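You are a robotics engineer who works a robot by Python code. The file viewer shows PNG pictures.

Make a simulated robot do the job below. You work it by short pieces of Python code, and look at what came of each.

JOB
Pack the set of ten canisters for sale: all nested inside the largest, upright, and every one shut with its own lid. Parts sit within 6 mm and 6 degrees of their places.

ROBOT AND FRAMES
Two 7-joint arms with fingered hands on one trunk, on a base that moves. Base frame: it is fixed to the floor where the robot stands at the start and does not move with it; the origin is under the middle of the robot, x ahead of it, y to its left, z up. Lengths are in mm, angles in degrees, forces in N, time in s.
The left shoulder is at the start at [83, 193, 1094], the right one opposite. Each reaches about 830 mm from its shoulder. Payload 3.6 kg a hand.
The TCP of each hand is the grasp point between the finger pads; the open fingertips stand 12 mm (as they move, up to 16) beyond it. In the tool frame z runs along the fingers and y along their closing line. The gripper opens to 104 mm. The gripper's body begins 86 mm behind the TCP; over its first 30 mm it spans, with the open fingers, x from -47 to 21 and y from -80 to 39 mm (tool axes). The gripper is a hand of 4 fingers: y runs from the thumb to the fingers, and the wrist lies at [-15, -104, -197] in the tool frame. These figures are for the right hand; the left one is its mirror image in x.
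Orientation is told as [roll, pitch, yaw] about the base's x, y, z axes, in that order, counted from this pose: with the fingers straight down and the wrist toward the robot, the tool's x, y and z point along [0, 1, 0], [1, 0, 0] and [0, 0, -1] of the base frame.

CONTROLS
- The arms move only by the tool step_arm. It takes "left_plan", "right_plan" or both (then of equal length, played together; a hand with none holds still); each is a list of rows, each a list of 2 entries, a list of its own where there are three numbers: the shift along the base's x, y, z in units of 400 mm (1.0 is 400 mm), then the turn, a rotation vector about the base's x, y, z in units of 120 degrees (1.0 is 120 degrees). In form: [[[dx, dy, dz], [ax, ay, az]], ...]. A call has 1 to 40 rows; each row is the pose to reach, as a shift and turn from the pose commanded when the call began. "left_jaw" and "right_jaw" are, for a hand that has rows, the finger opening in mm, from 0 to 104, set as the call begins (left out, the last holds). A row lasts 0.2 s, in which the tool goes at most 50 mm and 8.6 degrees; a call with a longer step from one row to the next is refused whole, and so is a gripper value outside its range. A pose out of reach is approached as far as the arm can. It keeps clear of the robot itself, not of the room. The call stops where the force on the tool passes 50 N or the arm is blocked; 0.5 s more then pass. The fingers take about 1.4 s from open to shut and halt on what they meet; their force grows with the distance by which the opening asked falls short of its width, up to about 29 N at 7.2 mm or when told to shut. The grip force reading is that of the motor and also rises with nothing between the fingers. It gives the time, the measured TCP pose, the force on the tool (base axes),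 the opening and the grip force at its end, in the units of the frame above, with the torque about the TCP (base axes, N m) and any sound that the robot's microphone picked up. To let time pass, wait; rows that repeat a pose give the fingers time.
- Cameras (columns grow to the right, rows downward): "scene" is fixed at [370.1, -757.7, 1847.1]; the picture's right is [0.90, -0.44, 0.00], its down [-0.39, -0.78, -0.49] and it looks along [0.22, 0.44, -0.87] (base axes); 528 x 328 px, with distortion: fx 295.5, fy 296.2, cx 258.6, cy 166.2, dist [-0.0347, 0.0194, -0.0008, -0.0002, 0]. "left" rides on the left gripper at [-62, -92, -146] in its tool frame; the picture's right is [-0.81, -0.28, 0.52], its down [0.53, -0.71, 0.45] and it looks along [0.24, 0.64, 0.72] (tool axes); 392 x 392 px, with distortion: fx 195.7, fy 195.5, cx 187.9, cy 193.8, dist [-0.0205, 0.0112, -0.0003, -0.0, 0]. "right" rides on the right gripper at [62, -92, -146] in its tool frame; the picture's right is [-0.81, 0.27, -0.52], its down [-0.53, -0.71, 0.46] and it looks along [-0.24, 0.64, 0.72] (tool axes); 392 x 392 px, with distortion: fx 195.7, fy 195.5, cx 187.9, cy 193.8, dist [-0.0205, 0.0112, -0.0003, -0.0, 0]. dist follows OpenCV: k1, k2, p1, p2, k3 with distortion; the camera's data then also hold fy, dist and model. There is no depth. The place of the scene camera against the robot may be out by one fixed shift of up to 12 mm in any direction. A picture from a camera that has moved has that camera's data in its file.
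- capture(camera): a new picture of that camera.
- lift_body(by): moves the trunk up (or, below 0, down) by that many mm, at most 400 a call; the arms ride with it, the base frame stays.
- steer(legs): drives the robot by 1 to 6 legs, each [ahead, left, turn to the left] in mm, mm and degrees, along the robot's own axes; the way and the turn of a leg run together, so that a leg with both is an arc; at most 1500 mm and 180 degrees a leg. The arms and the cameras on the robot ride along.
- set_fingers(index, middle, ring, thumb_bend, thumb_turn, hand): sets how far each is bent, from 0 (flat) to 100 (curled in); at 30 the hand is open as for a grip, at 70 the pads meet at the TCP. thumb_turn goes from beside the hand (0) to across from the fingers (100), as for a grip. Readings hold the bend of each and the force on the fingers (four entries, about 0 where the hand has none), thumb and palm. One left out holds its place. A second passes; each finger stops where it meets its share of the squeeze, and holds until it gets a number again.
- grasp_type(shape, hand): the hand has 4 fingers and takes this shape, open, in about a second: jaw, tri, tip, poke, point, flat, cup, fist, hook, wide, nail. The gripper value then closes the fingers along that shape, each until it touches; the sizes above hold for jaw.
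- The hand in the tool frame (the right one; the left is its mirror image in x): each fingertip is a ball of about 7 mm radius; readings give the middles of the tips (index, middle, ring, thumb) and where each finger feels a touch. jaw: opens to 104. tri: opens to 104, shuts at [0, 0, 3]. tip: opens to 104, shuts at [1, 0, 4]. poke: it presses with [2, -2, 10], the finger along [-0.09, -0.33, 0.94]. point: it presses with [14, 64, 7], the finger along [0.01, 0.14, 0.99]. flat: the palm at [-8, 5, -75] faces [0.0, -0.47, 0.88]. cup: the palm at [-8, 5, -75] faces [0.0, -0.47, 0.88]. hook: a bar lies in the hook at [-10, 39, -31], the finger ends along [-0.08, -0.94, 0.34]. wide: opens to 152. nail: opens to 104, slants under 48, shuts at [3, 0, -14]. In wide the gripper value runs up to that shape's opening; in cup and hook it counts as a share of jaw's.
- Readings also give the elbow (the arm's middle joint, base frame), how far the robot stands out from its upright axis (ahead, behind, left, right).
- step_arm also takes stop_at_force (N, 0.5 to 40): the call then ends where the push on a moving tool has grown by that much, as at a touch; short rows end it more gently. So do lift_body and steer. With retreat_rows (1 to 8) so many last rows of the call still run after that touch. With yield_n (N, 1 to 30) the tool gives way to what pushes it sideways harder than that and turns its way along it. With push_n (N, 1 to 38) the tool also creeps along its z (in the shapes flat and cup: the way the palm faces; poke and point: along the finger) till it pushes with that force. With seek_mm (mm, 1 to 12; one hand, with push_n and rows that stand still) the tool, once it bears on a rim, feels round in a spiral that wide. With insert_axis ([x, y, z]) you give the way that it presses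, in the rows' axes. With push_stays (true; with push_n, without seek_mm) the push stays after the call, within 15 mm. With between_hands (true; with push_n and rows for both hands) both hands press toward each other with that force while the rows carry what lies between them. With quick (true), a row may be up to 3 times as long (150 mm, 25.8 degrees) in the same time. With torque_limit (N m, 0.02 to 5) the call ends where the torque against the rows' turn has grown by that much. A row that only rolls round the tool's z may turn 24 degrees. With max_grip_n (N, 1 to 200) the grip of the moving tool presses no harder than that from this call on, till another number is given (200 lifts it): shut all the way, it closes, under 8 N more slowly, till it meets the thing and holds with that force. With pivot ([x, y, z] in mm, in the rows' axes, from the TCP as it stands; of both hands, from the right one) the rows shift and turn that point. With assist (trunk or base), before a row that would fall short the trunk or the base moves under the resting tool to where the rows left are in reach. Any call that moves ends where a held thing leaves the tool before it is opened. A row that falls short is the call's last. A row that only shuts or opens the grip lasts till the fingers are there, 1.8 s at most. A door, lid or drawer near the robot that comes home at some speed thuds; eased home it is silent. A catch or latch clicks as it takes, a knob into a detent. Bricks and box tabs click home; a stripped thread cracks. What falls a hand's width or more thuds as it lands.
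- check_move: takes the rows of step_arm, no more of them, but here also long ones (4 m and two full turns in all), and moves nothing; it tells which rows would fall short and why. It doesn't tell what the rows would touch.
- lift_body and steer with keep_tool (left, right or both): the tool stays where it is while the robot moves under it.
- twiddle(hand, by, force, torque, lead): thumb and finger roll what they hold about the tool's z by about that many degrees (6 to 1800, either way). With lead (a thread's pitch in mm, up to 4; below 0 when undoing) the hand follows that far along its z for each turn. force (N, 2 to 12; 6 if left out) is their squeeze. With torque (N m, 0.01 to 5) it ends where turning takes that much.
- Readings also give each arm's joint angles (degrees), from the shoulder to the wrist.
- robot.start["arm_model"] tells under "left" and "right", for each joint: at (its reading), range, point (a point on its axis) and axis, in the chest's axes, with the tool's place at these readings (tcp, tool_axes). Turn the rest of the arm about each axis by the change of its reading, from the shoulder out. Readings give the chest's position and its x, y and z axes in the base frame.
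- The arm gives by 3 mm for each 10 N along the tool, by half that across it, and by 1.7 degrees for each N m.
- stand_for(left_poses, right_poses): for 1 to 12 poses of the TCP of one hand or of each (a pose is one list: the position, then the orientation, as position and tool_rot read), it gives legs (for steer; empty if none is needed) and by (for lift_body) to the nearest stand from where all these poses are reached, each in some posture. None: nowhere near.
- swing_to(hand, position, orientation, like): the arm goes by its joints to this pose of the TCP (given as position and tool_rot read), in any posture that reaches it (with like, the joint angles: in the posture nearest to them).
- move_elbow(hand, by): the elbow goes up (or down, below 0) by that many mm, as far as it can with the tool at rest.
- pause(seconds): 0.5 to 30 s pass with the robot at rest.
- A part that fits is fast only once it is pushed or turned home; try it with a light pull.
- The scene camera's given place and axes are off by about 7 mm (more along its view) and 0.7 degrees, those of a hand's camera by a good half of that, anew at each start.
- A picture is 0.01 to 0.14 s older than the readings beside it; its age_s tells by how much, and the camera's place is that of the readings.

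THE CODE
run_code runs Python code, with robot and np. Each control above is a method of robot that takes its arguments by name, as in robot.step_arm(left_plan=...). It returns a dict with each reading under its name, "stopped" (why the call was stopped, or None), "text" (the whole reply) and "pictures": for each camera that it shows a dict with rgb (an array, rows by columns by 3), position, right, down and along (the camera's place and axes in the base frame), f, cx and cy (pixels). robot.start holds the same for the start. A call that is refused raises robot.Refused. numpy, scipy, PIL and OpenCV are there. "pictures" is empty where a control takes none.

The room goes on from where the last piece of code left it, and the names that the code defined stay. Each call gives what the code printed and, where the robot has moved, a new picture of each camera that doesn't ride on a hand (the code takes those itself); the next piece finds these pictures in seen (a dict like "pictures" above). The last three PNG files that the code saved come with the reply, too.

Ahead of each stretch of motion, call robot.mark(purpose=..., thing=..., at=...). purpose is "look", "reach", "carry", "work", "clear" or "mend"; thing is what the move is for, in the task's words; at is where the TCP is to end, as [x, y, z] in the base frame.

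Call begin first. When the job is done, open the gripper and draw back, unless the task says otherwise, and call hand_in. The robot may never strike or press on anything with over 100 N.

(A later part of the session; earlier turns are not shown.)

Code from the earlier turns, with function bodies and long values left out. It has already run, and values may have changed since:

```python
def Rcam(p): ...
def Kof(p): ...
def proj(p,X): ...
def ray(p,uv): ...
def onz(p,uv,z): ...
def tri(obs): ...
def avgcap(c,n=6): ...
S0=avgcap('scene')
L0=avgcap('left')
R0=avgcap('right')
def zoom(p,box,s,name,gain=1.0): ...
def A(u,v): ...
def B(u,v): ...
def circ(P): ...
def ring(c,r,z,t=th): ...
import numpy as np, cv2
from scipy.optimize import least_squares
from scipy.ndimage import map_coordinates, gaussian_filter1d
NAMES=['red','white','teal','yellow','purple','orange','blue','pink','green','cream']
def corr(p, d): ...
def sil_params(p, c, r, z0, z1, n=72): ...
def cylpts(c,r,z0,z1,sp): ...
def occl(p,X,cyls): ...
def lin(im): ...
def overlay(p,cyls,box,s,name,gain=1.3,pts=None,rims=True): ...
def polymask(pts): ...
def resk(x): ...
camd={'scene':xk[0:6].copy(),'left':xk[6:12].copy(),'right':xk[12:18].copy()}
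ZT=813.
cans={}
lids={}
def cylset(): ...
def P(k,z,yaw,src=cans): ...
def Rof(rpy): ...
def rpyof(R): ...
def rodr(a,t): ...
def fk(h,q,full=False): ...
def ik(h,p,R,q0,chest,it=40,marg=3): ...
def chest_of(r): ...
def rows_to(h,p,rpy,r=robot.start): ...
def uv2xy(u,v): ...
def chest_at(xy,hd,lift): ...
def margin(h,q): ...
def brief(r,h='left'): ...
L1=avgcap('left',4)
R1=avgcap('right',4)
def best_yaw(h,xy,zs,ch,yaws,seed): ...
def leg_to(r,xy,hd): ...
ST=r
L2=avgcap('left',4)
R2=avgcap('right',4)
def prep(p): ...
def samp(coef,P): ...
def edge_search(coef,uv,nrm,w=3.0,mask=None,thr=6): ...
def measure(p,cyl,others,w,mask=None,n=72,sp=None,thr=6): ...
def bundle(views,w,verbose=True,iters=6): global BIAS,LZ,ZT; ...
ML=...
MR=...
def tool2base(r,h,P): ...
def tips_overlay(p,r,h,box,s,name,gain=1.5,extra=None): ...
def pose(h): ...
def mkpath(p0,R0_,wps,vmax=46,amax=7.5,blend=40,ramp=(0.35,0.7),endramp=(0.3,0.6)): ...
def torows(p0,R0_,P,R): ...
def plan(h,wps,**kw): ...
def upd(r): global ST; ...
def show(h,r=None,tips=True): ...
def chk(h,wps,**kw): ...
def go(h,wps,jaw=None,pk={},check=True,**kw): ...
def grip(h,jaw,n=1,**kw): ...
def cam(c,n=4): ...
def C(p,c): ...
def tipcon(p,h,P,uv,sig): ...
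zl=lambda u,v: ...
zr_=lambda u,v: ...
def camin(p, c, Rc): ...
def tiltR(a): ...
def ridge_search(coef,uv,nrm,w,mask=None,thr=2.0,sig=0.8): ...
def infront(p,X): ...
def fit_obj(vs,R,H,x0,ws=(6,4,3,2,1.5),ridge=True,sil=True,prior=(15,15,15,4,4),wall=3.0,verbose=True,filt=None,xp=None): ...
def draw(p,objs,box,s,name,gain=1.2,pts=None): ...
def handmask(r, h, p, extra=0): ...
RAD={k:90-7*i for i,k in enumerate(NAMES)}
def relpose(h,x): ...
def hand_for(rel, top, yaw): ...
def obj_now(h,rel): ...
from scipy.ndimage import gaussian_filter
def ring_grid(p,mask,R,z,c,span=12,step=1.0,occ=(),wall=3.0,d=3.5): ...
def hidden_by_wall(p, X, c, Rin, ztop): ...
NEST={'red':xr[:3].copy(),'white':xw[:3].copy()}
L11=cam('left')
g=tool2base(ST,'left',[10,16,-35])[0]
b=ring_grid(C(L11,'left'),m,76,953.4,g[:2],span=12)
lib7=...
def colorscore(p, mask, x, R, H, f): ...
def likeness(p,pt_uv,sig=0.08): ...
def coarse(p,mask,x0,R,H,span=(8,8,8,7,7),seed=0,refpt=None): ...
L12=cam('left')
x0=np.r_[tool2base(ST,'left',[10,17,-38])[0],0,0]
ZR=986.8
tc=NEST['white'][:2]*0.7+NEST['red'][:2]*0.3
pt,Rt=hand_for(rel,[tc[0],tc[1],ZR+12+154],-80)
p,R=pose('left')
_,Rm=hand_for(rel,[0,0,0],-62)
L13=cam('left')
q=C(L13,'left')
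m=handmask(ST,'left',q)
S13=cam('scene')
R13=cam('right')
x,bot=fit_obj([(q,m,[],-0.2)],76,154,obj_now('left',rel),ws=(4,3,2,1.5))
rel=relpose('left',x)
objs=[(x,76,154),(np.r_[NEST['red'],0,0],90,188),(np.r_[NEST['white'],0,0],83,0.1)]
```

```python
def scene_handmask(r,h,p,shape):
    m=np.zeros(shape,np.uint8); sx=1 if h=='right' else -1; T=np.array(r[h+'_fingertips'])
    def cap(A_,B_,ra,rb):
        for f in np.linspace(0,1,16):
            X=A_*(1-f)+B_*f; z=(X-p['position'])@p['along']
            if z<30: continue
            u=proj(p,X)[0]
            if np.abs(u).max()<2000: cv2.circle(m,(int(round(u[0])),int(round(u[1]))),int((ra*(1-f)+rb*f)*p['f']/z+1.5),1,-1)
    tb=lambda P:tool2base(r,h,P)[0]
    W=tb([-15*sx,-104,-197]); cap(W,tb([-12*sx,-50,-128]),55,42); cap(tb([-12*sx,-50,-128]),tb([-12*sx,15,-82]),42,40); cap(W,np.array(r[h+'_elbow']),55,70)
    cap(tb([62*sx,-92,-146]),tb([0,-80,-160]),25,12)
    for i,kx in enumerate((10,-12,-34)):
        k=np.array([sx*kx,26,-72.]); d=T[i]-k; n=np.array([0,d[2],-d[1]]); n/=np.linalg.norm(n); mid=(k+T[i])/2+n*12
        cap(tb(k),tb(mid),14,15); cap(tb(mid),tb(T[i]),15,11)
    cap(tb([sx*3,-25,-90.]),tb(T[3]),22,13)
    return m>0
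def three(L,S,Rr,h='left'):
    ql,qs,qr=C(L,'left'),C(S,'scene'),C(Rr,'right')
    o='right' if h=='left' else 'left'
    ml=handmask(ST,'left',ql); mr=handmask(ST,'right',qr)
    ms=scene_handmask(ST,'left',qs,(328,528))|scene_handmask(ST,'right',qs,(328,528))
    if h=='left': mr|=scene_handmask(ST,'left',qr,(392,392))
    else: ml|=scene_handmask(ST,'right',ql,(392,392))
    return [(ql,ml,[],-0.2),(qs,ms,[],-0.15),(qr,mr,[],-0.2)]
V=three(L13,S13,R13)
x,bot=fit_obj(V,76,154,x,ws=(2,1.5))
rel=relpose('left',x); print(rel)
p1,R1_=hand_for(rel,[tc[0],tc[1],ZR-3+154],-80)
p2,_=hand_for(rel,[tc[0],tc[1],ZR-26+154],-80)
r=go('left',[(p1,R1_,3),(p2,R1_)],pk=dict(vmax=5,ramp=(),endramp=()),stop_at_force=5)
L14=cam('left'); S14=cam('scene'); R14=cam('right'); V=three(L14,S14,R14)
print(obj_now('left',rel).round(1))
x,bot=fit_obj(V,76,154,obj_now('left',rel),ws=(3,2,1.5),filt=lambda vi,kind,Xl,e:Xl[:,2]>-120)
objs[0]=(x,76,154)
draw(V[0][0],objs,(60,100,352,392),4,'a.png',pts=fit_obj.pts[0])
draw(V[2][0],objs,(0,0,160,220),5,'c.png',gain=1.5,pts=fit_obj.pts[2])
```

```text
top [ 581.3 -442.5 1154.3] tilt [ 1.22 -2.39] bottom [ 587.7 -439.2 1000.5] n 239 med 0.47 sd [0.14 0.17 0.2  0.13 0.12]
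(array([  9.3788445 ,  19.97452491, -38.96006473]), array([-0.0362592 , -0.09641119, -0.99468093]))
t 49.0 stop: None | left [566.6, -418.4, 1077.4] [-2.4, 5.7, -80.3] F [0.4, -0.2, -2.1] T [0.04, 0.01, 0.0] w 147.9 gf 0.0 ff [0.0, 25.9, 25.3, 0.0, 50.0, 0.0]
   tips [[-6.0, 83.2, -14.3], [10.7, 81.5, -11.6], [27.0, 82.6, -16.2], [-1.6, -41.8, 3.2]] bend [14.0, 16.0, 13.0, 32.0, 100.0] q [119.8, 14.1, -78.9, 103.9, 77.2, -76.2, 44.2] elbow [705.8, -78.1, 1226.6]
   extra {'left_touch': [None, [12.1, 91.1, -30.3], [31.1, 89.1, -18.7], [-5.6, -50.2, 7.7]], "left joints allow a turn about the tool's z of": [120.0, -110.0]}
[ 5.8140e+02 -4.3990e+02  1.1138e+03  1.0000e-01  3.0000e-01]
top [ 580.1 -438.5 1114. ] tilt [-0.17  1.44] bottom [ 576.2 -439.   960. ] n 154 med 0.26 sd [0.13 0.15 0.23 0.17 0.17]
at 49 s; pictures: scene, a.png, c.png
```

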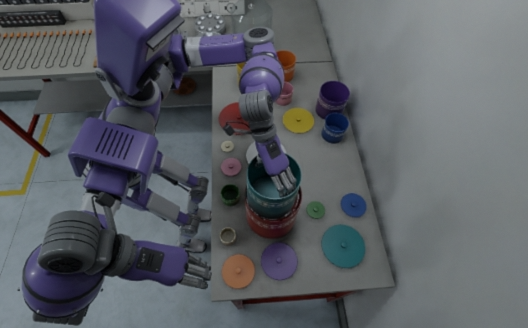

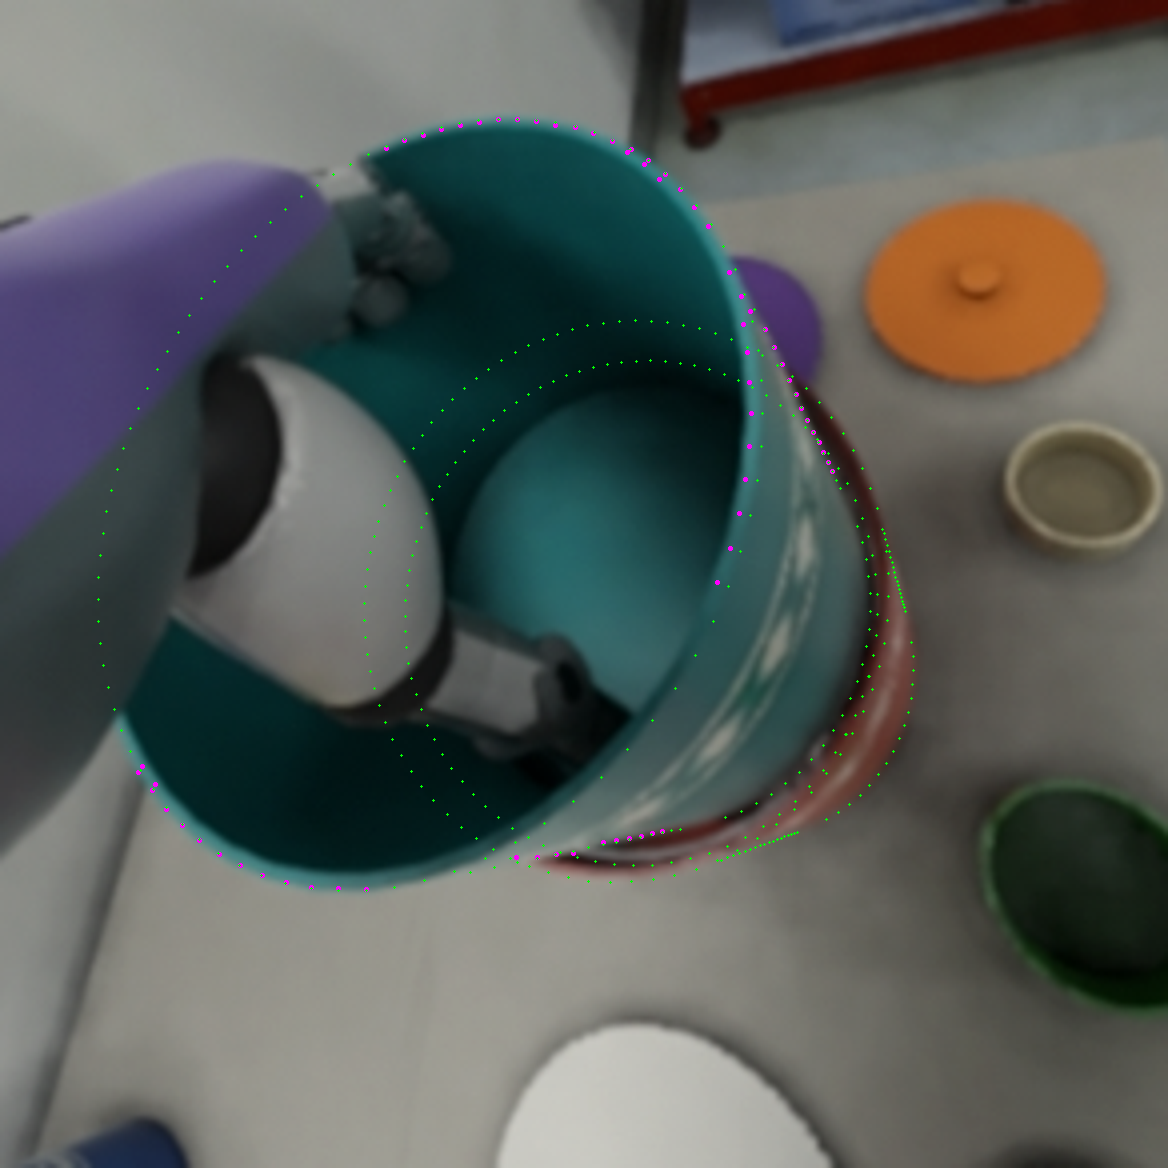

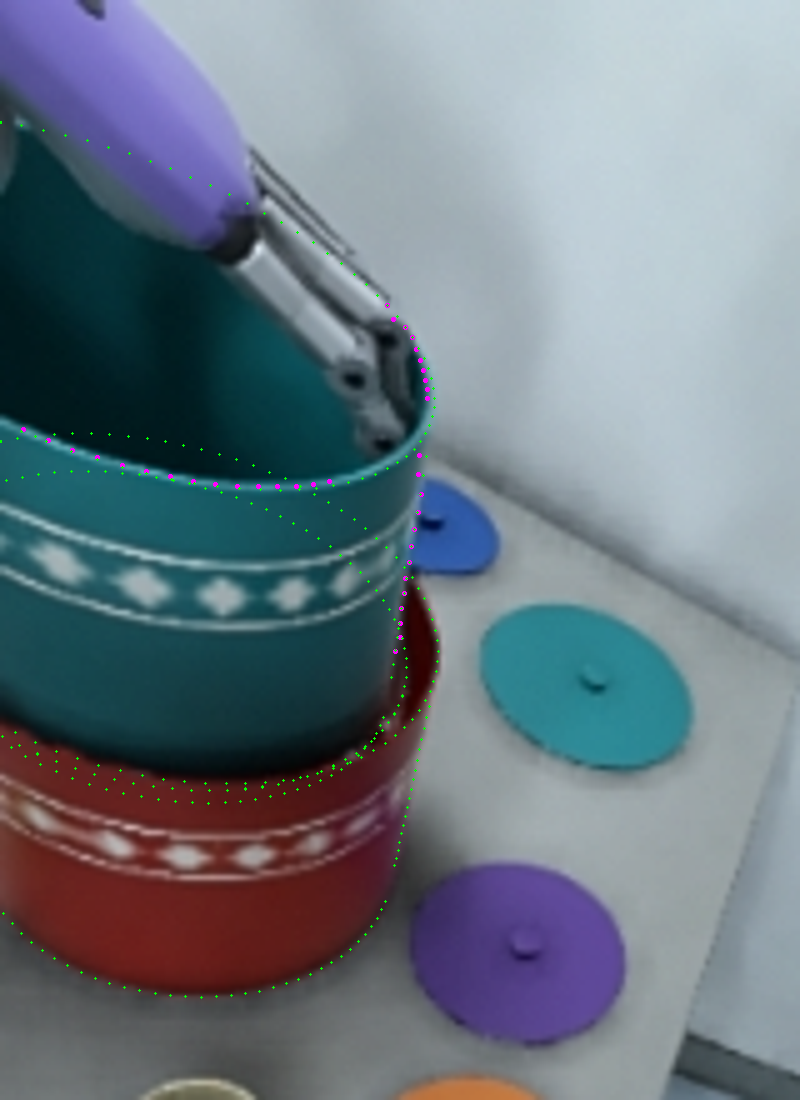

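```python
rel2=relpose('left',x); a=rel[1]*0.3+rel2[1]*0.7; rel=(rel[0]*0.3+rel2[0]*0.7,a/np.linalg.norm(a))
p1,R1_=hand_for(rel,[tc[0],tc[1],1090],-80)
p2,_=hand_for(rel,[tc[0],tc[1],960.5+8],-80)
r=go('left',[(p1,R1_,5),(p2,R1_)],pk=dict(vmax=24,ramp=(0.3,0.5,0.7),endramp=(0.25,0.5,0.75)))
print(obj_now('left',rel).round(1))
if r['stopped'] is None:
    p3,_=hand_for(rel,[tc[0],tc[1],960.5-6],-80)
    r=go('left',[(p3,R1_)],pk=dict(vmax=2.5,ramp=(),endramp=()),stop_at_force=3)
    print(obj_now('left',rel).round(1))
def nestfit(k,q,m,c0,z,span=8):
    b=ring_grid(q,m,RAD[k],z,c0,span=span)
    x,_=fit_obj([(q,m,[],-0.2)],RAD[k],0.1,np.r_[b[1],b[2],z,0,0],ws=(2,1.5),sil=False,prior=(10,10,1.5,.3,.3),verbose=False)
    print(k,x.round(1),'score',round(b[0],1),'n',len(fit_obj.pts[0])); return x
L15=cam('left'); q=C(L15,'left'); m=handmask(ST,'left',q)
xt=nestfit('teal',q,m,tc,960.5); xw=nestfit('white',q,m,NEST['white'][:2],973.7); xr=nestfit('red',q,m,NEST['red'][:2],986.8)
draw(q,[(xt,76,.1),(xw,83,.1),(xr,90,188)],(60,100,352,392),4,'a.png')
```

```text
t 51.3 stop: None | left [569.5, -418.8, 931.6] [-1.3, 5.5, -80.2] F [-0.3, -1.0, -1.5] T [0.03, 0.06, -0.02] w 147.9 gf 0.1 ff [0.0, 25.3, 26.0, 0.1, 50.0, 0.0]
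   tips [[-6.0, 83.2, -14.3], [10.7, 81.5, -11.6], [27.0, 82.6, -16.2], [-1.6, -41.8, 3.2]] bend [14.0, 16.0, 13.0, 32.0, 100.0] q [107.4, 15.1, -91.5, 105.4, 59.1, -65.4, 48.3] elbow [705.0, -72.8, 1149.2]
   extra {'left_touch': [None, [12.4, 90.9, -29.6], [30.7, 89.2, -19.3], [-5.6, -50.1, 8.0]], "left joints allow a turn about the tool's z of": [130.0, -120.0]}
[ 5.827e+02 -4.393e+02  9.684e+02 -1.000e-01 -0.000e+00]
t 53.1 stop: stopped in row 6 (left hand): the force on the tool changed by as much as was asked; the commanded pose now lies on the row's line, as far along as the tool got | left [567.9, -419.3, 922.6] [-1.6, 5.3, -80.3] F [0.3, 0.4, -2.1] T [0.02, 0.09, 0.0] w 148.1 gf 0.0 ff [0.0, 26.1, 25.0, 0.1, 49.9, 0.0]
   tips [[-6.0, 83.2, -14.3], [10.7, 81.5, -11.6], [28.0, 82.8, -16.5], [-1.6, -41.8, 3.2]] bend [14.0, 16.0, 14.0, 32.0, 100.0] q [106.1, 15.1, -91.8, 105.2, 57.9, -64.7, 48.5] elbow [708.2, -75.9, 1139.3]
   extra {'left_touch': [None, [11.6, 92.2, -29.5], [32.5, 89.6, -18.5], [-6.0, -50.2, 7.9]], "left joints allow a turn about the tool's z of": [130.0, -120.0], 'stopped in row 6 (left hand)': "the force on the tool changed by as much as was asked; the commanded pose now lies on the row's line, as far along as the tool got"}
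[ 5.812e+02 -4.397e+02  9.594e+02 -3.000e-01  3.000e-01]
teal [ 5.774e+02 -4.368e+02  9.616e+02  1.000e-01 -0.000e+00] score 5.0 n 24
white [ 5.813e+02 -4.385e+02  9.730e+02  3.000e-01  2.000e-01] score 8.9 n 50
red [ 585.  -448.5  986.7    0.    -0. ] score 1.7 n 10
at 53 s; pictures: scene, a.png
```

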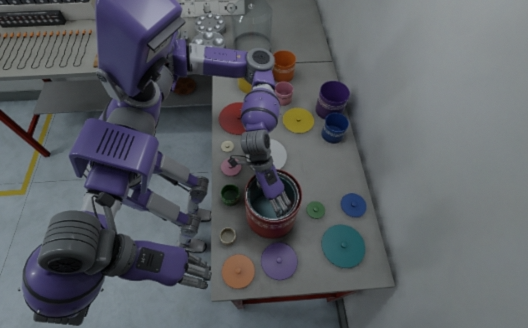

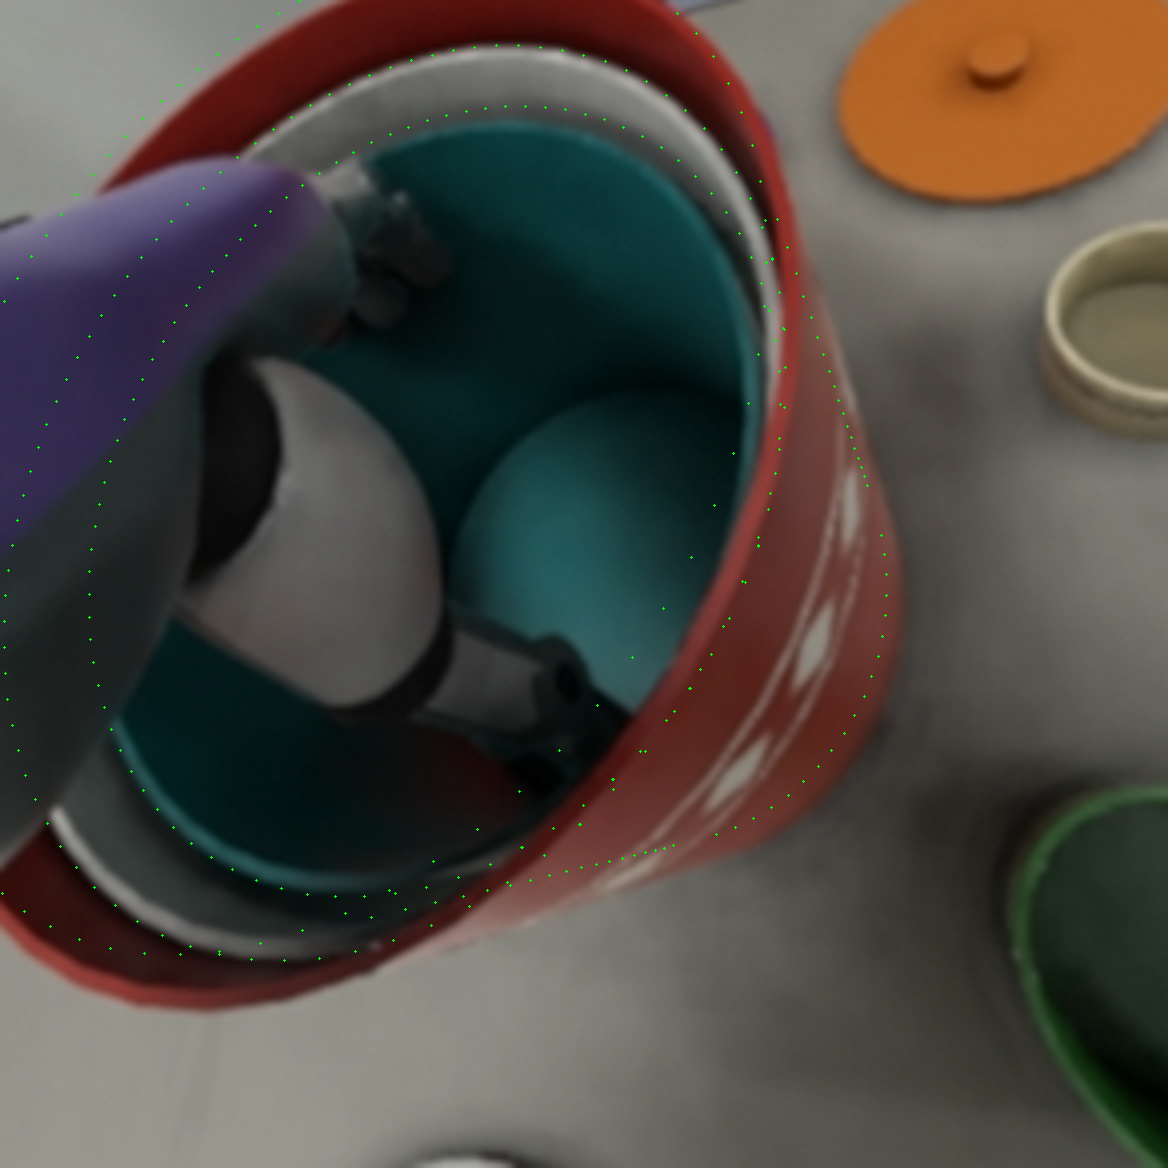

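```python
xo=obj_now('left',rel)
pt,Rt=hand_for((np.array([9,5.5,-33.5]),np.array([0,-0.02,-1.])/np.linalg.norm([0,-0.02,-1.])),xo[:3],-80)
print(pt-pose('left')[0],rpyof(Rt))
robot.mark(purpose='clear',thing='teal canister',at=[float(v) for v in pt])
r=go('left',[(pt,Rt)],jaw=84,pk=dict(vmax=5.5,ramp=(),endramp=()))
L16=cam('left'); q=C(L16,'left'); m=handmask(ST,'left',q); S16=cam('scene')
zoom(L16,(40,60,372,392),4,'a.png',1.3)
zoom(S16,(230,160,320,250),10,'b.png',1.4)
```

```text
[  3.36183911 -15.86618605   3.4371274 ] [  0.           1.14576284 -80.        ]
t 54.5 stop: None | left [571.6, -434.2, 927.7] [0.5, 1.3, -79.6] F [0.6, -0.1, -0.5] T [0.02, 0.0, 0.03] w 88.3 gf 14.1 ff [0.0, 0.0, 0.0, 0.0, 0.1, 0.0]
   tips [[-5.8, 51.5, 4.0], [10.1, 49.6, 3.5], [28.2, 50.9, 0.1], [-0.3, -50.3, 3.0]] bend [36.0, 37.0, 37.0, 36.0, 98.0] q [105.8, 13.9, -92.0, 105.1, 52.2, -64.1, 50.8] elbow [704.7, -78.2, 1140.5]
   extra {"left joints allow a turn about the tool's z of": [130.0, -120.0]}
at 54 s; pictures: scene, a.png, b.png
```

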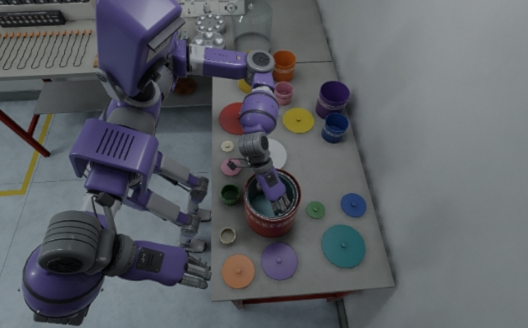

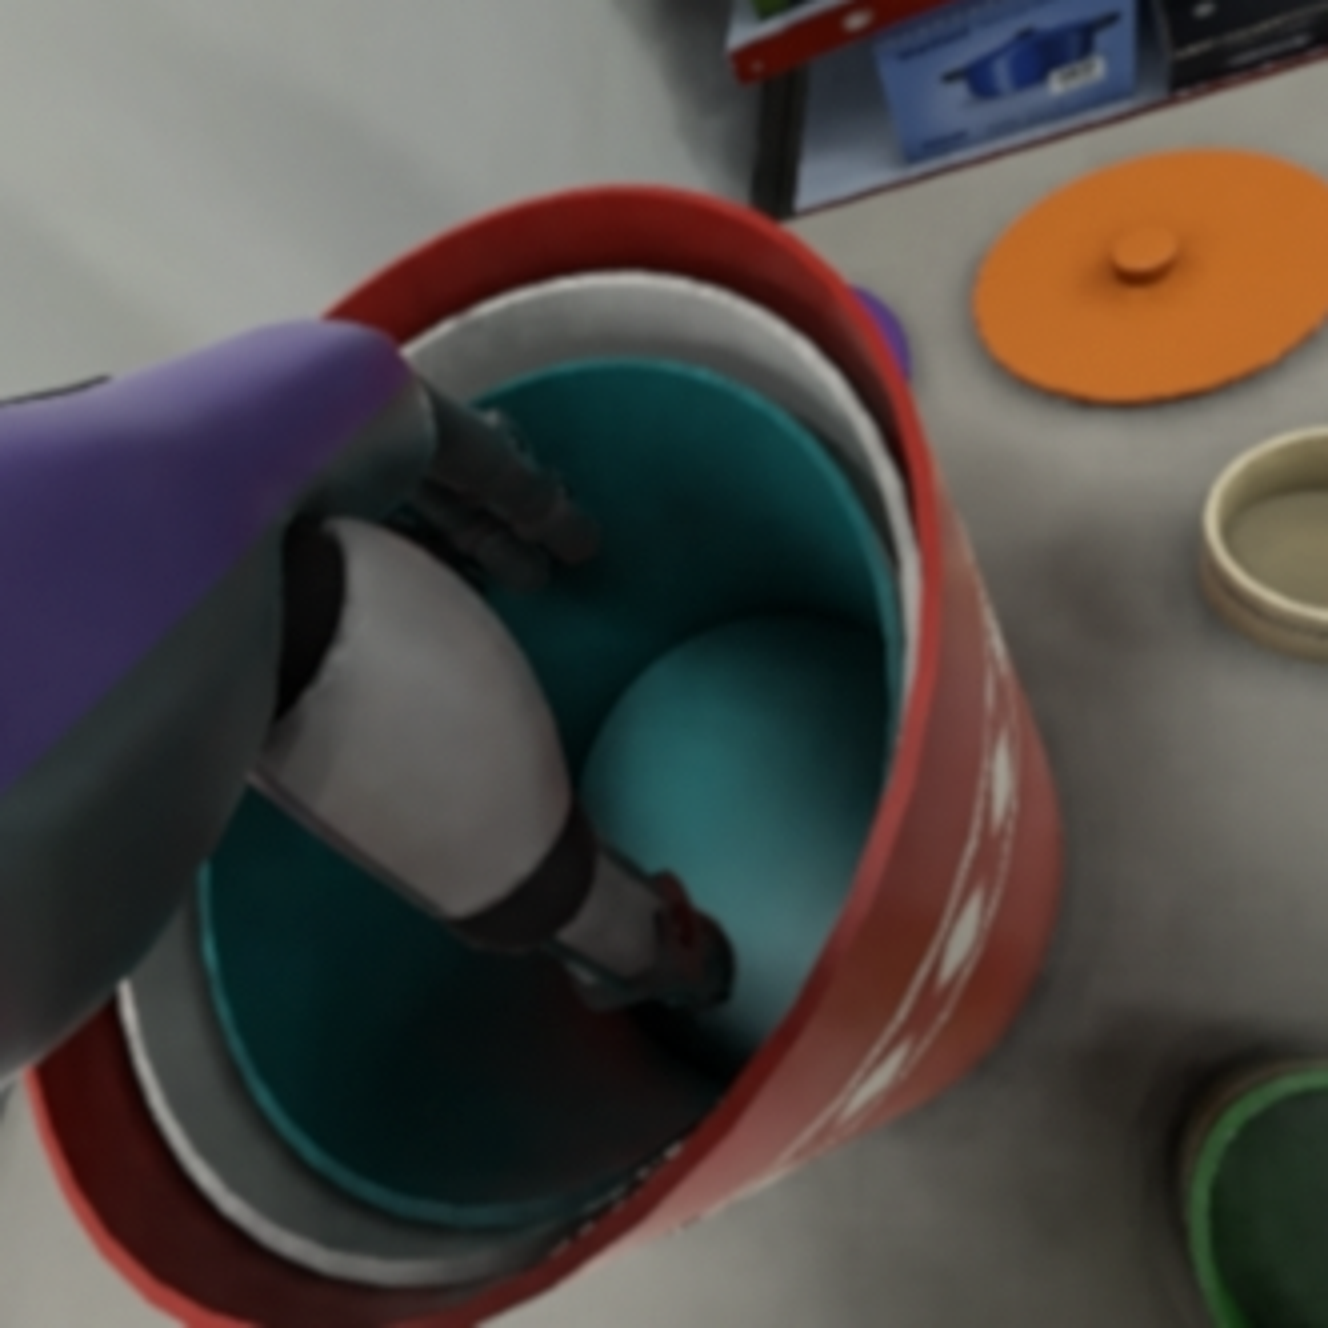

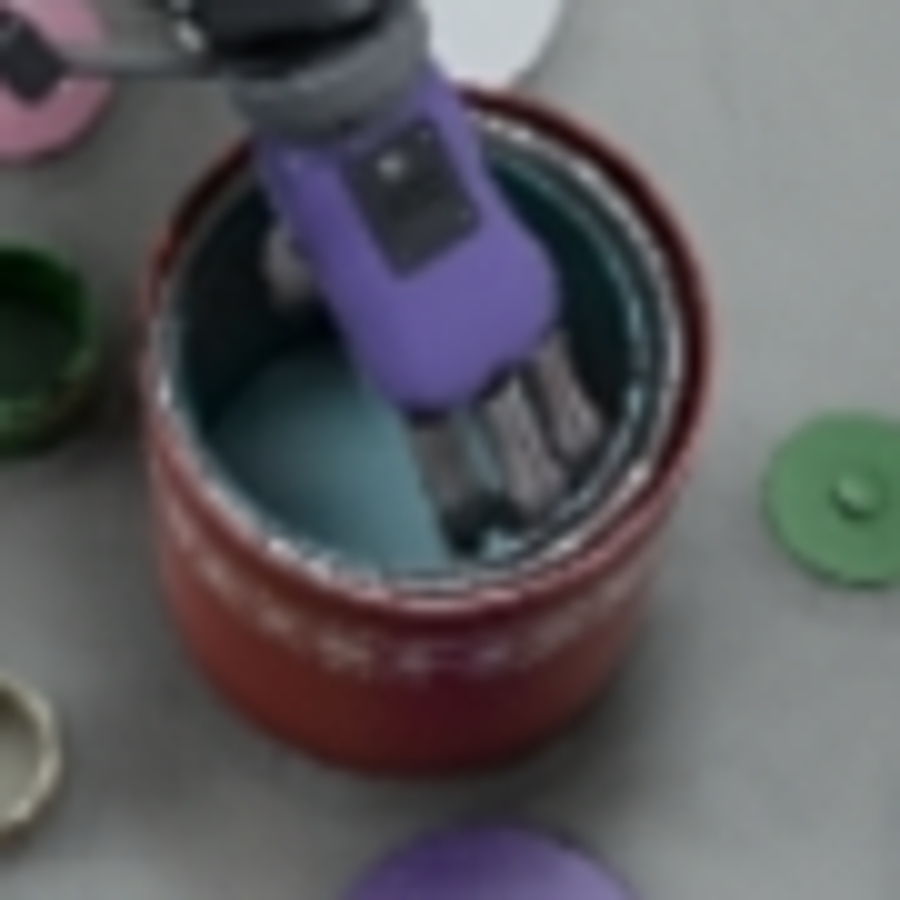

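```python
lib8=r'''
def chroma(c): c=np.array(c,float)+4; return c/c.sum(-1,keepdims=True)-1/3
def like_k(p,k,camname):
    ref=REFC[camname][k]; d=chroma(p['f32']); nr=np.linalg.norm(ref)
    if k in('white','cream'):
        g=p['f32'].mean(-1); return gaussian_filter(np.exp(-0.5*(np.linalg.norm(d-ref,axis=-1)/0.05)**2)*np.clip(g/130,0,1),0.6)
    al=d@ref/nr; perp=np.linalg.norm(d-al[...,None]*ref/nr,axis=-1)
    return gaussian_filter(np.clip(al/(0.6*nr),0,1)*np.exp(-0.5*(perp/(0.3*np.maximum(al,0.02)+0.015))**2),0.6)
def nest_vis(p,X,k):
    ok=np.ones(len(X),bool)
    for kk in NAMES[:NAMES.index(k)]:
        if kk in NEST and NEST[kk][2]>X[0,2]+1: ok&=~hidden_by_wall(p,X,NEST[kk][:2],RAD[kk]-4.5,NEST[kk][2])
    return ok
def rimfit(k,vs,c0,z,span=8,R=None,zsd=0.8,verbose=True,nested=True):
    """vs: list of (picture, mask, camera name). Outer edge of a level rim or lid."""
    R=R or RAD[k]; t=np.linspace(0,2*np.pi,120,endpoint=False); F=[like_k(p,k,cn) for p,m,cn in vs]
    def good(p,m,X):
        ok=infront(p,X); uv=proj(p,X); Hh,W=p['f32'].shape[:2]
        ok&=(uv>4).all(1)&(uv[:,0]<W-5)&(uv[:,1]<Hh-5)
        if m is not None: ok&=~m[np.clip(uv[:,1].astype(int),0,Hh-1),np.clip(uv[:,0].astype(int),0,W-1)]
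        if nested: ok&=nest_vis(p,X,k)
        return ok
    def score(c):
        s=0
        for (p,m,cn),f in zip(vs,F):
            ok=good(p,m,ring(c,R+1,z,t)); ua=proj(p,ring(c,R-1.5,z,t))[ok]; ub=proj(p,ring(c,R+1.8,z,t))[ok]
            s+=(map_coordinates(f,[ua[:,1],ua[:,0]],order=1)-map_coordinates(f,[ub[:,1],ub[:,0]],order=1)).sum()
        return s
    c=np.array(c0[:2],float)
    for st,sp in((1.5,span),(0.5,1.5)):
        g=np.arange(-sp,sp+.01,st); b=max((score(c+[a,e]),a,e) for a in g for e in g); c=c+b[1:]
    x=np.r_[c,z]; pts={}
    for w in(2.5,1.8):
        obs=[]
        for vi,((p,m,cn),f) in enumerate(zip(vs,F)):
            X=ring(x[:2],R,x[2],t); ok=good(p,m,ring(x[:2],R+1,x[2],t))
            if ok.sum()<3: continue
            uv=proj(p,X); n=proj(p,ring(x[:2],R+1,x[2],t))-uv; tg=proj(p,ring(x[:2],R,x[2],t+0.01))-uv; tg/=np.linalg.norm(tg,axis=1,keepdims=True)
            nr=np.c_[tg[:,1],-tg[:,0]]; nr*=np.sign((nr*n).sum(1))[:,None]
            s=np.arange(-w-2,w+2.01,0.2); Pp=uv[:,None]+nr[:,None]*s[None,:,None]
            pr=map_coordinates(f,[Pp[...,1],Pp[...,0]],order=1,mode='nearest'); con=pr[:,:8].mean(1)-pr[:,-8:].mean(1)
            # colour projected on the inside-outside difference gives an unbiased edge
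            col=samp(p['coef'],Pp); ia=np.argmin(np.abs(s+1.3)); ib=np.argmin(np.abs(s-1.8)); dv=col[:,ia]-col[:,ib]; dc=dv-dv.mean(1,keepdims=True)*(0.0 if k in('white','cream') else 0.8)
            g=-gaussian_filter1d((col*dc[:,None]).sum(-1),2.5,axis=1,order=1,mode='nearest'); g[:,np.abs(s)>w]=-1e9; j=g.argmax(1)
            ok&=(con>0.2)&(np.abs(s[j])<w-0.15)
            if ok.sum(): obs.append((p,t[ok],(uv+nr*s[j][:,None])[ok],nr[ok])); pts[vi]=obs[-1][2]
        if not obs: break
        raw=lambda x:np.concatenate([((proj(p,ring(x[:2],R,x[2],tt))-e)*nn).sum(1)-0.1 for p,tt,e,nn in obs])
        x=least_squares(lambda x:np.r_[raw(x)/0.4,(x[2]-z)/zsd*3,(x[:2]-c)/2],x,loss='soft_l1').x
    rimfit.pts=pts
    if verbose: print(k,x.round(1),'grid',c.round(1),round(b[0],1),'n',sum(len(v) for v in pts.values()),'med',np.median(np.abs(raw(x))).round(2) if obs else None)
    return x
'''
open('lib8.py','w').write(lib8); exec(lib8)
REFC={}
for cn,pp in(('left',(L0,L1,L2)),('right',(R0,R1,R2)),('scene',(S0,))):
    REFC[cn]={}
    for k in NAMES:
        vals=[]
        for p in pp:
            qq=corr(p,camd[cn]); X=ring(lids[k][:2],RAD[k]*0.7,ZT+8)[::10]; X=X[infront(qq,X)]
            if len(X)==0: continue
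            X=X[~occl(qq,X,[(np.array(cans[j][:2]),RAD[j]+4,ZT,ZT+cans[j][3]+3) for j in NAMES])]
            if len(X)==0: continue
            for u,v in proj(qq,X):
                Hh,W=p['f32'].shape[:2]
                if 2<u<W-3 and 2<v<Hh-3 and not(cn=='left' and ML[int(v),int(u)]) and not(cn=='right' and MR[int(v),int(u)]): vals.append(p['f32'][int(round(v)),int(round(u))])
        REFC[cn][k]=chroma(np.median(vals,0))
    print(cn,{k:v.round(2).tolist() for k,v in REFC[cn].items()})
SEAT={k:986.8-13.3*i for i,k in enumerate(NAMES)}
vs=[(q,m,'left')]
NEST['red']=rimfit('red',vs,NEST['red'],SEAT['red'],zsd=2); NEST['white']=rimfit('white',vs,NEST['white'],SEAT['white'],zsd=2); NEST['teal']=rimfit('teal',vs,NEST['white'],SEAT['teal'],zsd=2)
def nestobjs(): return [(np.r_[v,0,0],RAD[k],0.1) for k,v in NEST.items()]
draw(q,nestobjs(),(40,60,372,392),4,'a.png',pts=rimfit.pts[0])
```

```text
numpy/_core/fromnumeric.py:3860: RuntimeWarning: Mean of empty slice.
  return _methods._mean(a, axis=axis, dtype=dtype,
numpy/_core/_methods.py:144: RuntimeWarning: invalid value encountered in scalar divide
  ret = ret.dtype.type(ret / rcount)
left {'red': [0.24, -0.11, -0.13], 'white': [0.0, 0.0, -0.01], 'teal': [-0.17, 0.09, 0.09], 'yellow': [0.13, 0.07, -0.2], 'purple': [-0.01, -0.1, 0.11], 'orange': nan, 'blue': [-0.14, -0.03, 0.17], 'pink': [0.04, -0.03, -0.02], 'green': [-0.06, 0.14, -0.08], 'cream': [0.02, 0.01, -0.03]}
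right {'red': [0.28, -0.13, -0.15], 'white': [-0.02, 0.0, 0.02], 'teal': [-0.19, 0.08, 0.11], 'yellow': [0.11, 0.08, -0.19], 'purple': [-0.04, -0.1, 0.14], 'orange': [0.16, -0.01, -0.15], 'blue': [-0.16, -0.03, 0.2], 'pink': [0.03, -0.04, 0.01], 'green': nan, 'cream': [0.0, 0.01, -0.02]}
scene {'red': [0.23, -0.11, -0.12], 'white': [-0.01, 0.0, 0.01], 'teal': [-0.15, 0.06, 0.09], 'yellow': [0.12, 0.08, -0.19], 'purple': [-0.02, -0.05, 0.07], 'orange': [0.12, -0.02, -0.1], 'blue': [-0.14, -0.03, 0.17], 'pink': [0.04, -0.04, -0.0], 'green': [-0.06, 0.09, -0.03], 'cream': [0.01, 0.01, -0.02]}
red [ 581.9 -439.5  985.7] grid [ 581.3 -439.1] 41.5 n 57 med 0.16
white [ 580.3 -435.4  972.6] grid [ 580.9 -435.7] 30.7 n 45 med 0.1
teal [ 579.3 -429.7  959.1] grid [ 579.3 -430.9] 34.4 n 45 med 0.29
at 54 s; pictures: a.png
```

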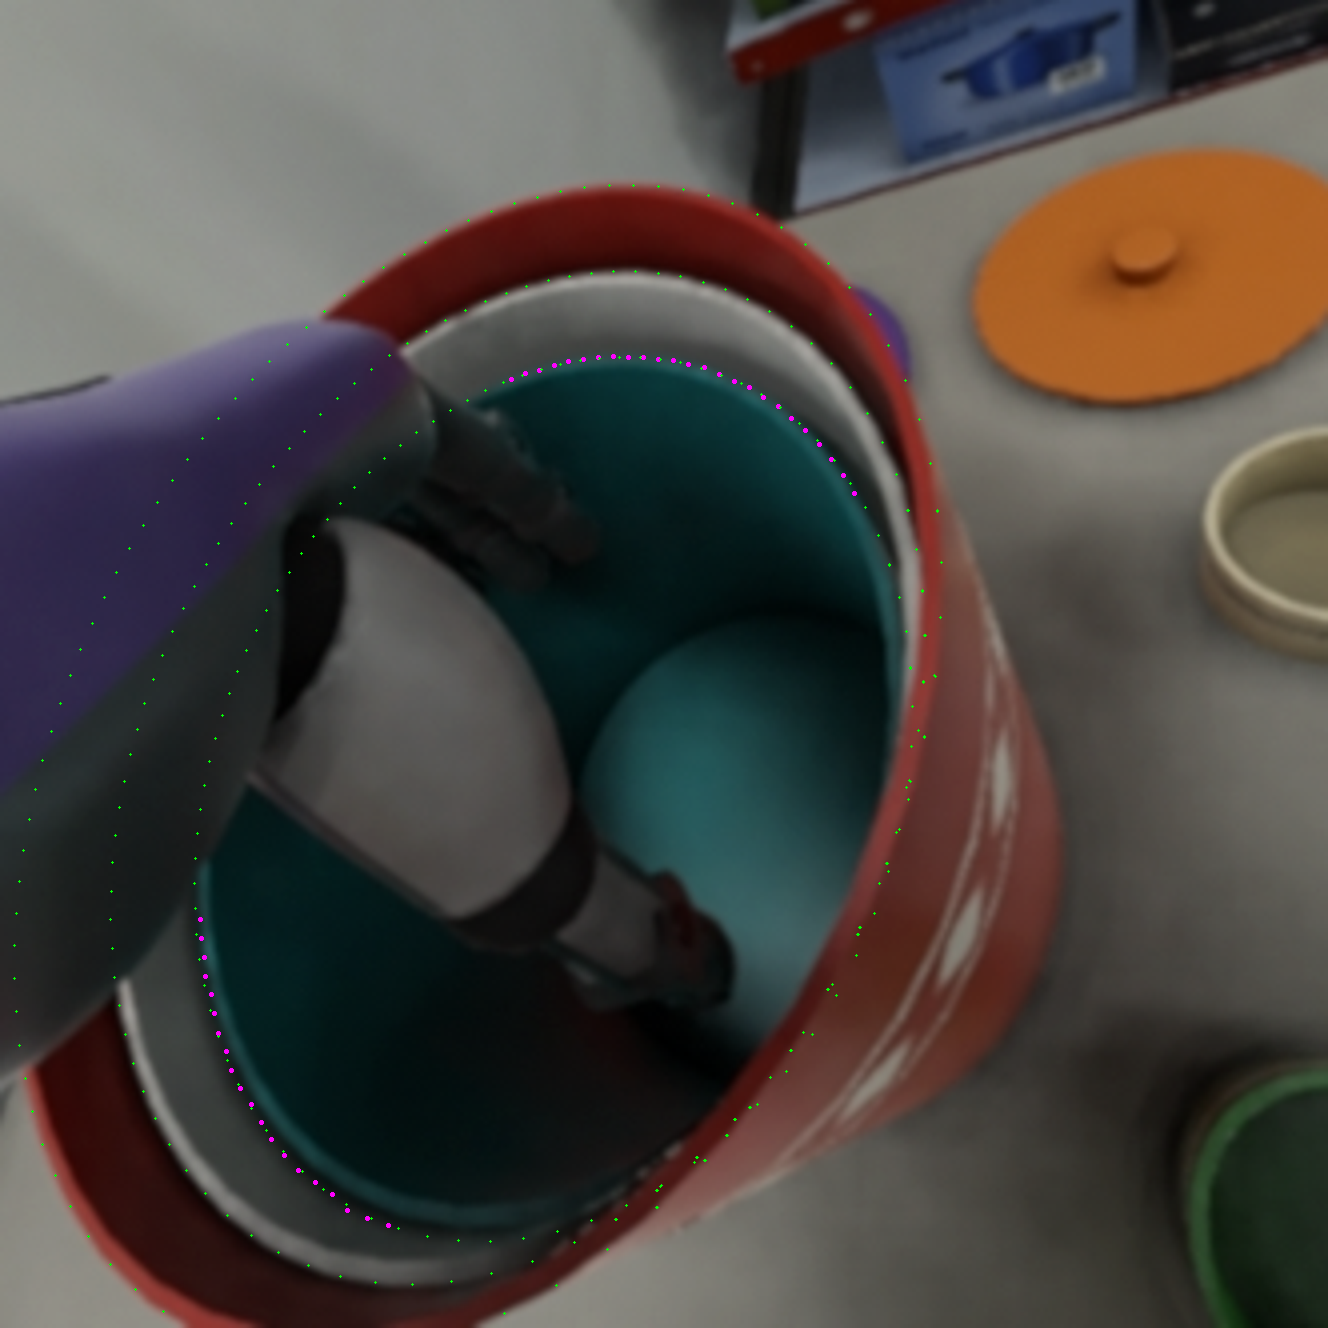

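```python
REFC['left']['orange']=np.array([0.17,-0.015,-0.155]); REFC['right']['green']=np.array([-0.07,0.14,-0.07])
NEST['teal']=np.array([579.5,-431.3,959.5])
Sc=corr(S0,camd['scene'])
j=onz(Sc,[A(238,110),A(497,110),A(365,20)],ZT); print('jar',circ(j))
ch=chest_of(ST)
for k,yaws in(('yellow',(-75,-60,-45,-30)),('orange',(-45,-30)),('purple',(-45,-30)),('pink',(-60,-40)),('blue',(-60,-40))):
    for y in yaws:
        qv,ep,er,pts=ik('left',[cans[k][0],cans[k][1],ZT+cans[k][3]-25],Rof([0,0,y]),[104,40,-80,80,70,-55,20],ch)
        print(k,y,qv.round(),round(ep,1),'elbow',pts[3].round(),'wrist',pts[5].round())
zoom(S0,(200,0,330,100),8,'a.png',1.4)
```

```text
jar (array([912.92572774, 432.0594929 ]), np.float64(97.05027909456038))
yellow -75 [ 108.  110. -101.   96.  129.  -55.  -75.] 0.0 elbow [ 517.  343. 1200.] wrist [ 784.  285. 1106.]
yellow -60 [ 106.  114. -101.  103.  122.  -44.  -57.] 0.0 elbow [ 495.  349. 1206.] wrist [ 757.  278. 1106.]
yellow -45 [ 97. 116. -97. 110. 113. -32. -35.] 0.0 elbow [ 485.  350. 1227.] wrist [ 733.  265. 1106.]
yellow -30 [ 75. 118. -85. 116.  93. -16.   1.] 0.0 elbow [ 499.  337. 1277.] wrist [ 714.  246. 1106.]
orange -45 [ 71.  87. -66.  68. 126. -41. -50.] 0.0 elbow [ 619.  286. 1172.] wrist [ 889.  256. 1072.]
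orange -30 [ 76.  90. -74.  78. 109. -31. -20.] 0.0 elbow [ 609.  295. 1184.] wrist [ 869.  236. 1072.]
purple -45 [ 93.  45. -61.  47.  81. -52. -19.] 0.0 elbow [ 718.   95. 1113.] wrist [ 979.  -27. 1089.]
purple -30 [ 93.  47. -67.  56.  68. -50.  10.] 0.0 elbow [ 716.  108. 1116.] wrist [ 960.  -46. 1089.]
pink -60 [ 70.  84. -69.  92. 107. -32. -35.] 0.0 elbow [ 625.  279. 1160.] wrist [ 843.  132. 1039.]
pink -40 [ 72.  86. -73. 101.  71. -28.  16.] 0.0 elbow [ 619.  285. 1168.] wrist [ 812.  113. 1039.]
blue -60 [ 91.  34. -63.  48.  80. -50. -23.] 0.0 elbow [ 715.   39. 1091.] wrist [ 944. -134. 1056.]
blue -40 [ 91.  37. -69.  59.  61. -48.  16.] 0.0 elbow [ 716.   55. 1093.] wrist [ 913. -153. 1056.]
at 54 s; pictures: a.png
```

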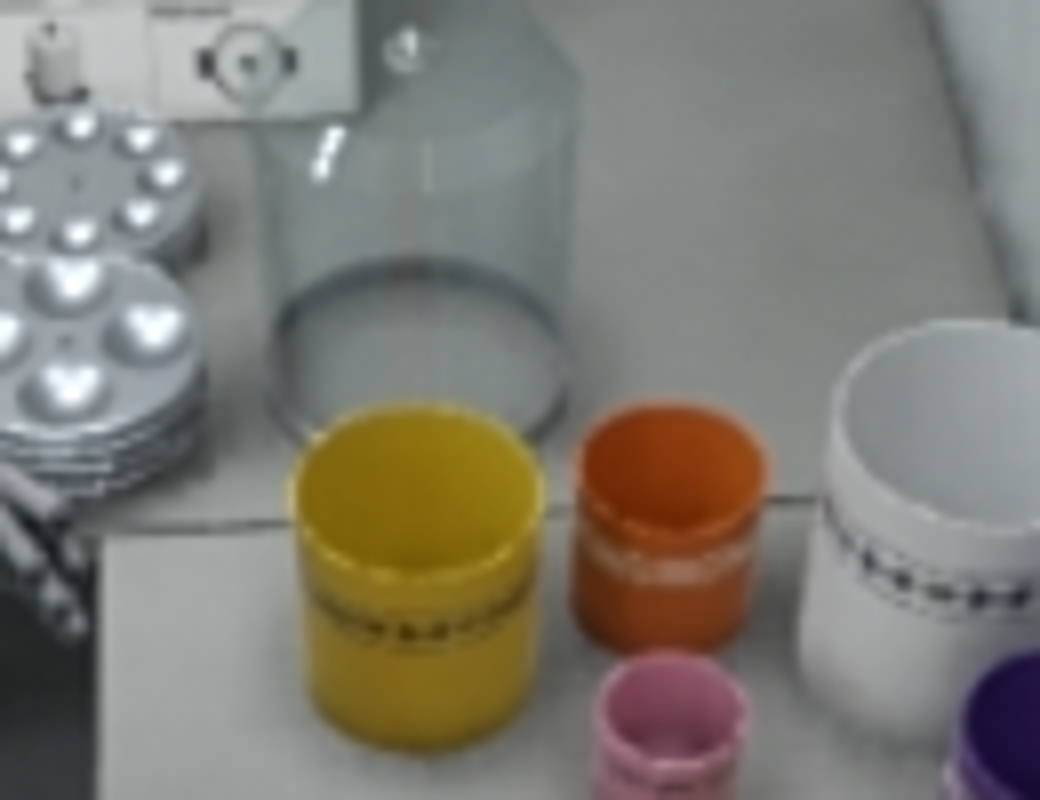

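```python
k='yellow'; yaw=-45
c=np.array(cans[k][:2]); tcp=c-(Rof([0,0,yaw])@[9,5,0])[:2]; zr=ZT+cans[k][3]
robot.mark(purpose='reach',thing='yellow canister',at=[float(tcp[0]),float(tcp[1]),float(zr-28)])
p,R=pose('left')
r=go('left',[([p[0],p[1]+4,1040],[0,0,-79],30),([tcp[0]-15,tcp[1]-40,1015],[0,0,yaw],50),([tcp[0],tcp[1],zr+35],[0,0,yaw])],pk=dict(vmax=46))
r=upd(robot.grasp_type(shape='jaw',hand='left')); show('left')
L17=cam('left'); q=C(L17,'left'); m=handmask(ST,'left',q)
xt,_=fit_obj([(q,m,[],-0.2)],69,136,np.r_[c,zr,0,0],ws=(4,3,2,1.5),prior=(10,10,3,.3,.3))
draw(q,[(xt,69,136)],(60,100,352,392),4,'a.png',pts=fit_obj.pts[0])
S17=cam('scene'); zoom(S17,(230,160,320,250),10,'b.png',1.4)
```

```text
Traceback (most recent call last):
  File "code41", line 6, in <module>
    r=go('left',[([p[0],p[1]+4,1040],[0,0,-79],30),([tcp[0]-15,tcp[1]-40,1015],[0,0,yaw],50),([tcp[0],tcp[1],zr+35],[0,0,yaw])],pk=dict(vmax=46))
RuntimeError: left hand would fall short: row 10, 11, 12 (row 10: joint 4 at its end (1 is at the shoulder); short by 23.0 mm and 1.0 degrees; another posture of the arm reaches the last pose; with assist the robot looks for a place from which the rows are in reach)
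at 54 s; pictures: scene
```

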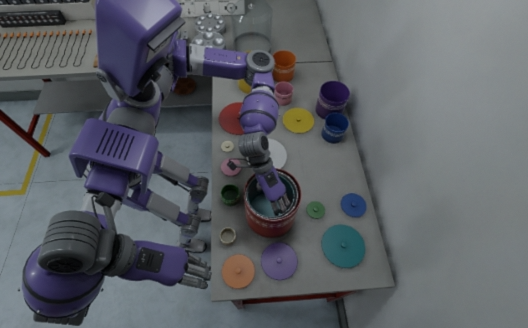

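```python
wps=[([p[0],p[1]+4,1040],[0,0,-79],30),([830,-190,1035],[0,0,-58],130),([tcp[0]+6,tcp[1]-35,1005],[0,0,yaw],40),([tcp[0],tcp[1],zr+35],[0,0,yaw])]
r=go('left',wps,pk=dict(vmax=46))
r=upd(robot.grasp_type(shape='jaw',hand='left')); show('left')
L17=cam('left'); q=C(L17,'left'); m=handmask(ST,'left',q)
xt,_=fit_obj([(q,m,[],-0.2)],69,136,np.r_[c,zr,0,0],ws=(4,3,2,1.5),prior=(10,10,3,.3,.3))
draw(q,[(xt,69,136)],(60,100,352,392),4,'a.png',pts=fit_obj.pts[0])
S17=cam('scene'); zoom(S17,(230,160,320,250),10,'b.png',1.4)
```

```text
t 58.9 stop: None | left [787.1, 178.2, 969.0] [-0.2, -0.2, -45.0] F [0.0, 0.0, -0.7] T [-0.02, -0.01, 0.0] w 84.5 gf 0.0 ff [0.1, 0.0, 0.0, 0.1, 0.0, 0.0]
   tips [[-5.9, 48.8, 4.3], [10.8, 48.8, 4.4], [28.3, 49.8, 0.1], [-0.3, -50.3, 3.0]] bend [37.0, 38.0, 38.0, 38.0, 98.0] q [110.3, 121.9, -92.4, 114.3, 106.5, -47.9, -27.8] elbow [450.6, 355.1, 1205.6]
   extra {"left joints allow a turn about the tool's z of": [130.0, -130.0]}
t 59.8 stop: None | left [787.2, 177.7, 969.1] [-0.1, -0.1, -45.0] F [0.1, 0.5, 0.6] T [0.0, 0.0, 0.04] w 99.2 gf 0.0 ff [0.1, 0.0, 0.0, 0.0, 0.1, 0.1]
   tips [[-6.0, 58.2, 3.3], [11.1, 59.4, 4.3], [28.3, 58.8, 0.2], [0.1, -58.9, 2.0]] bend [30.0, 30.0, 30.0, 33.0, 97.0] q [110.2, 121.8, -92.3, 114.4, 106.3, -48.0, -27.5] elbow [449.8, 356.7, 1204.7]
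top [795.  180.2 936.7] tilt [-0.1  -0.15] bottom [795.4 179.9 800.7] n 130 med 0.13 sd [0.12 0.12 0.29 0.14 0.09]
at 60 s; pictures: scene, a.png, b.png
```

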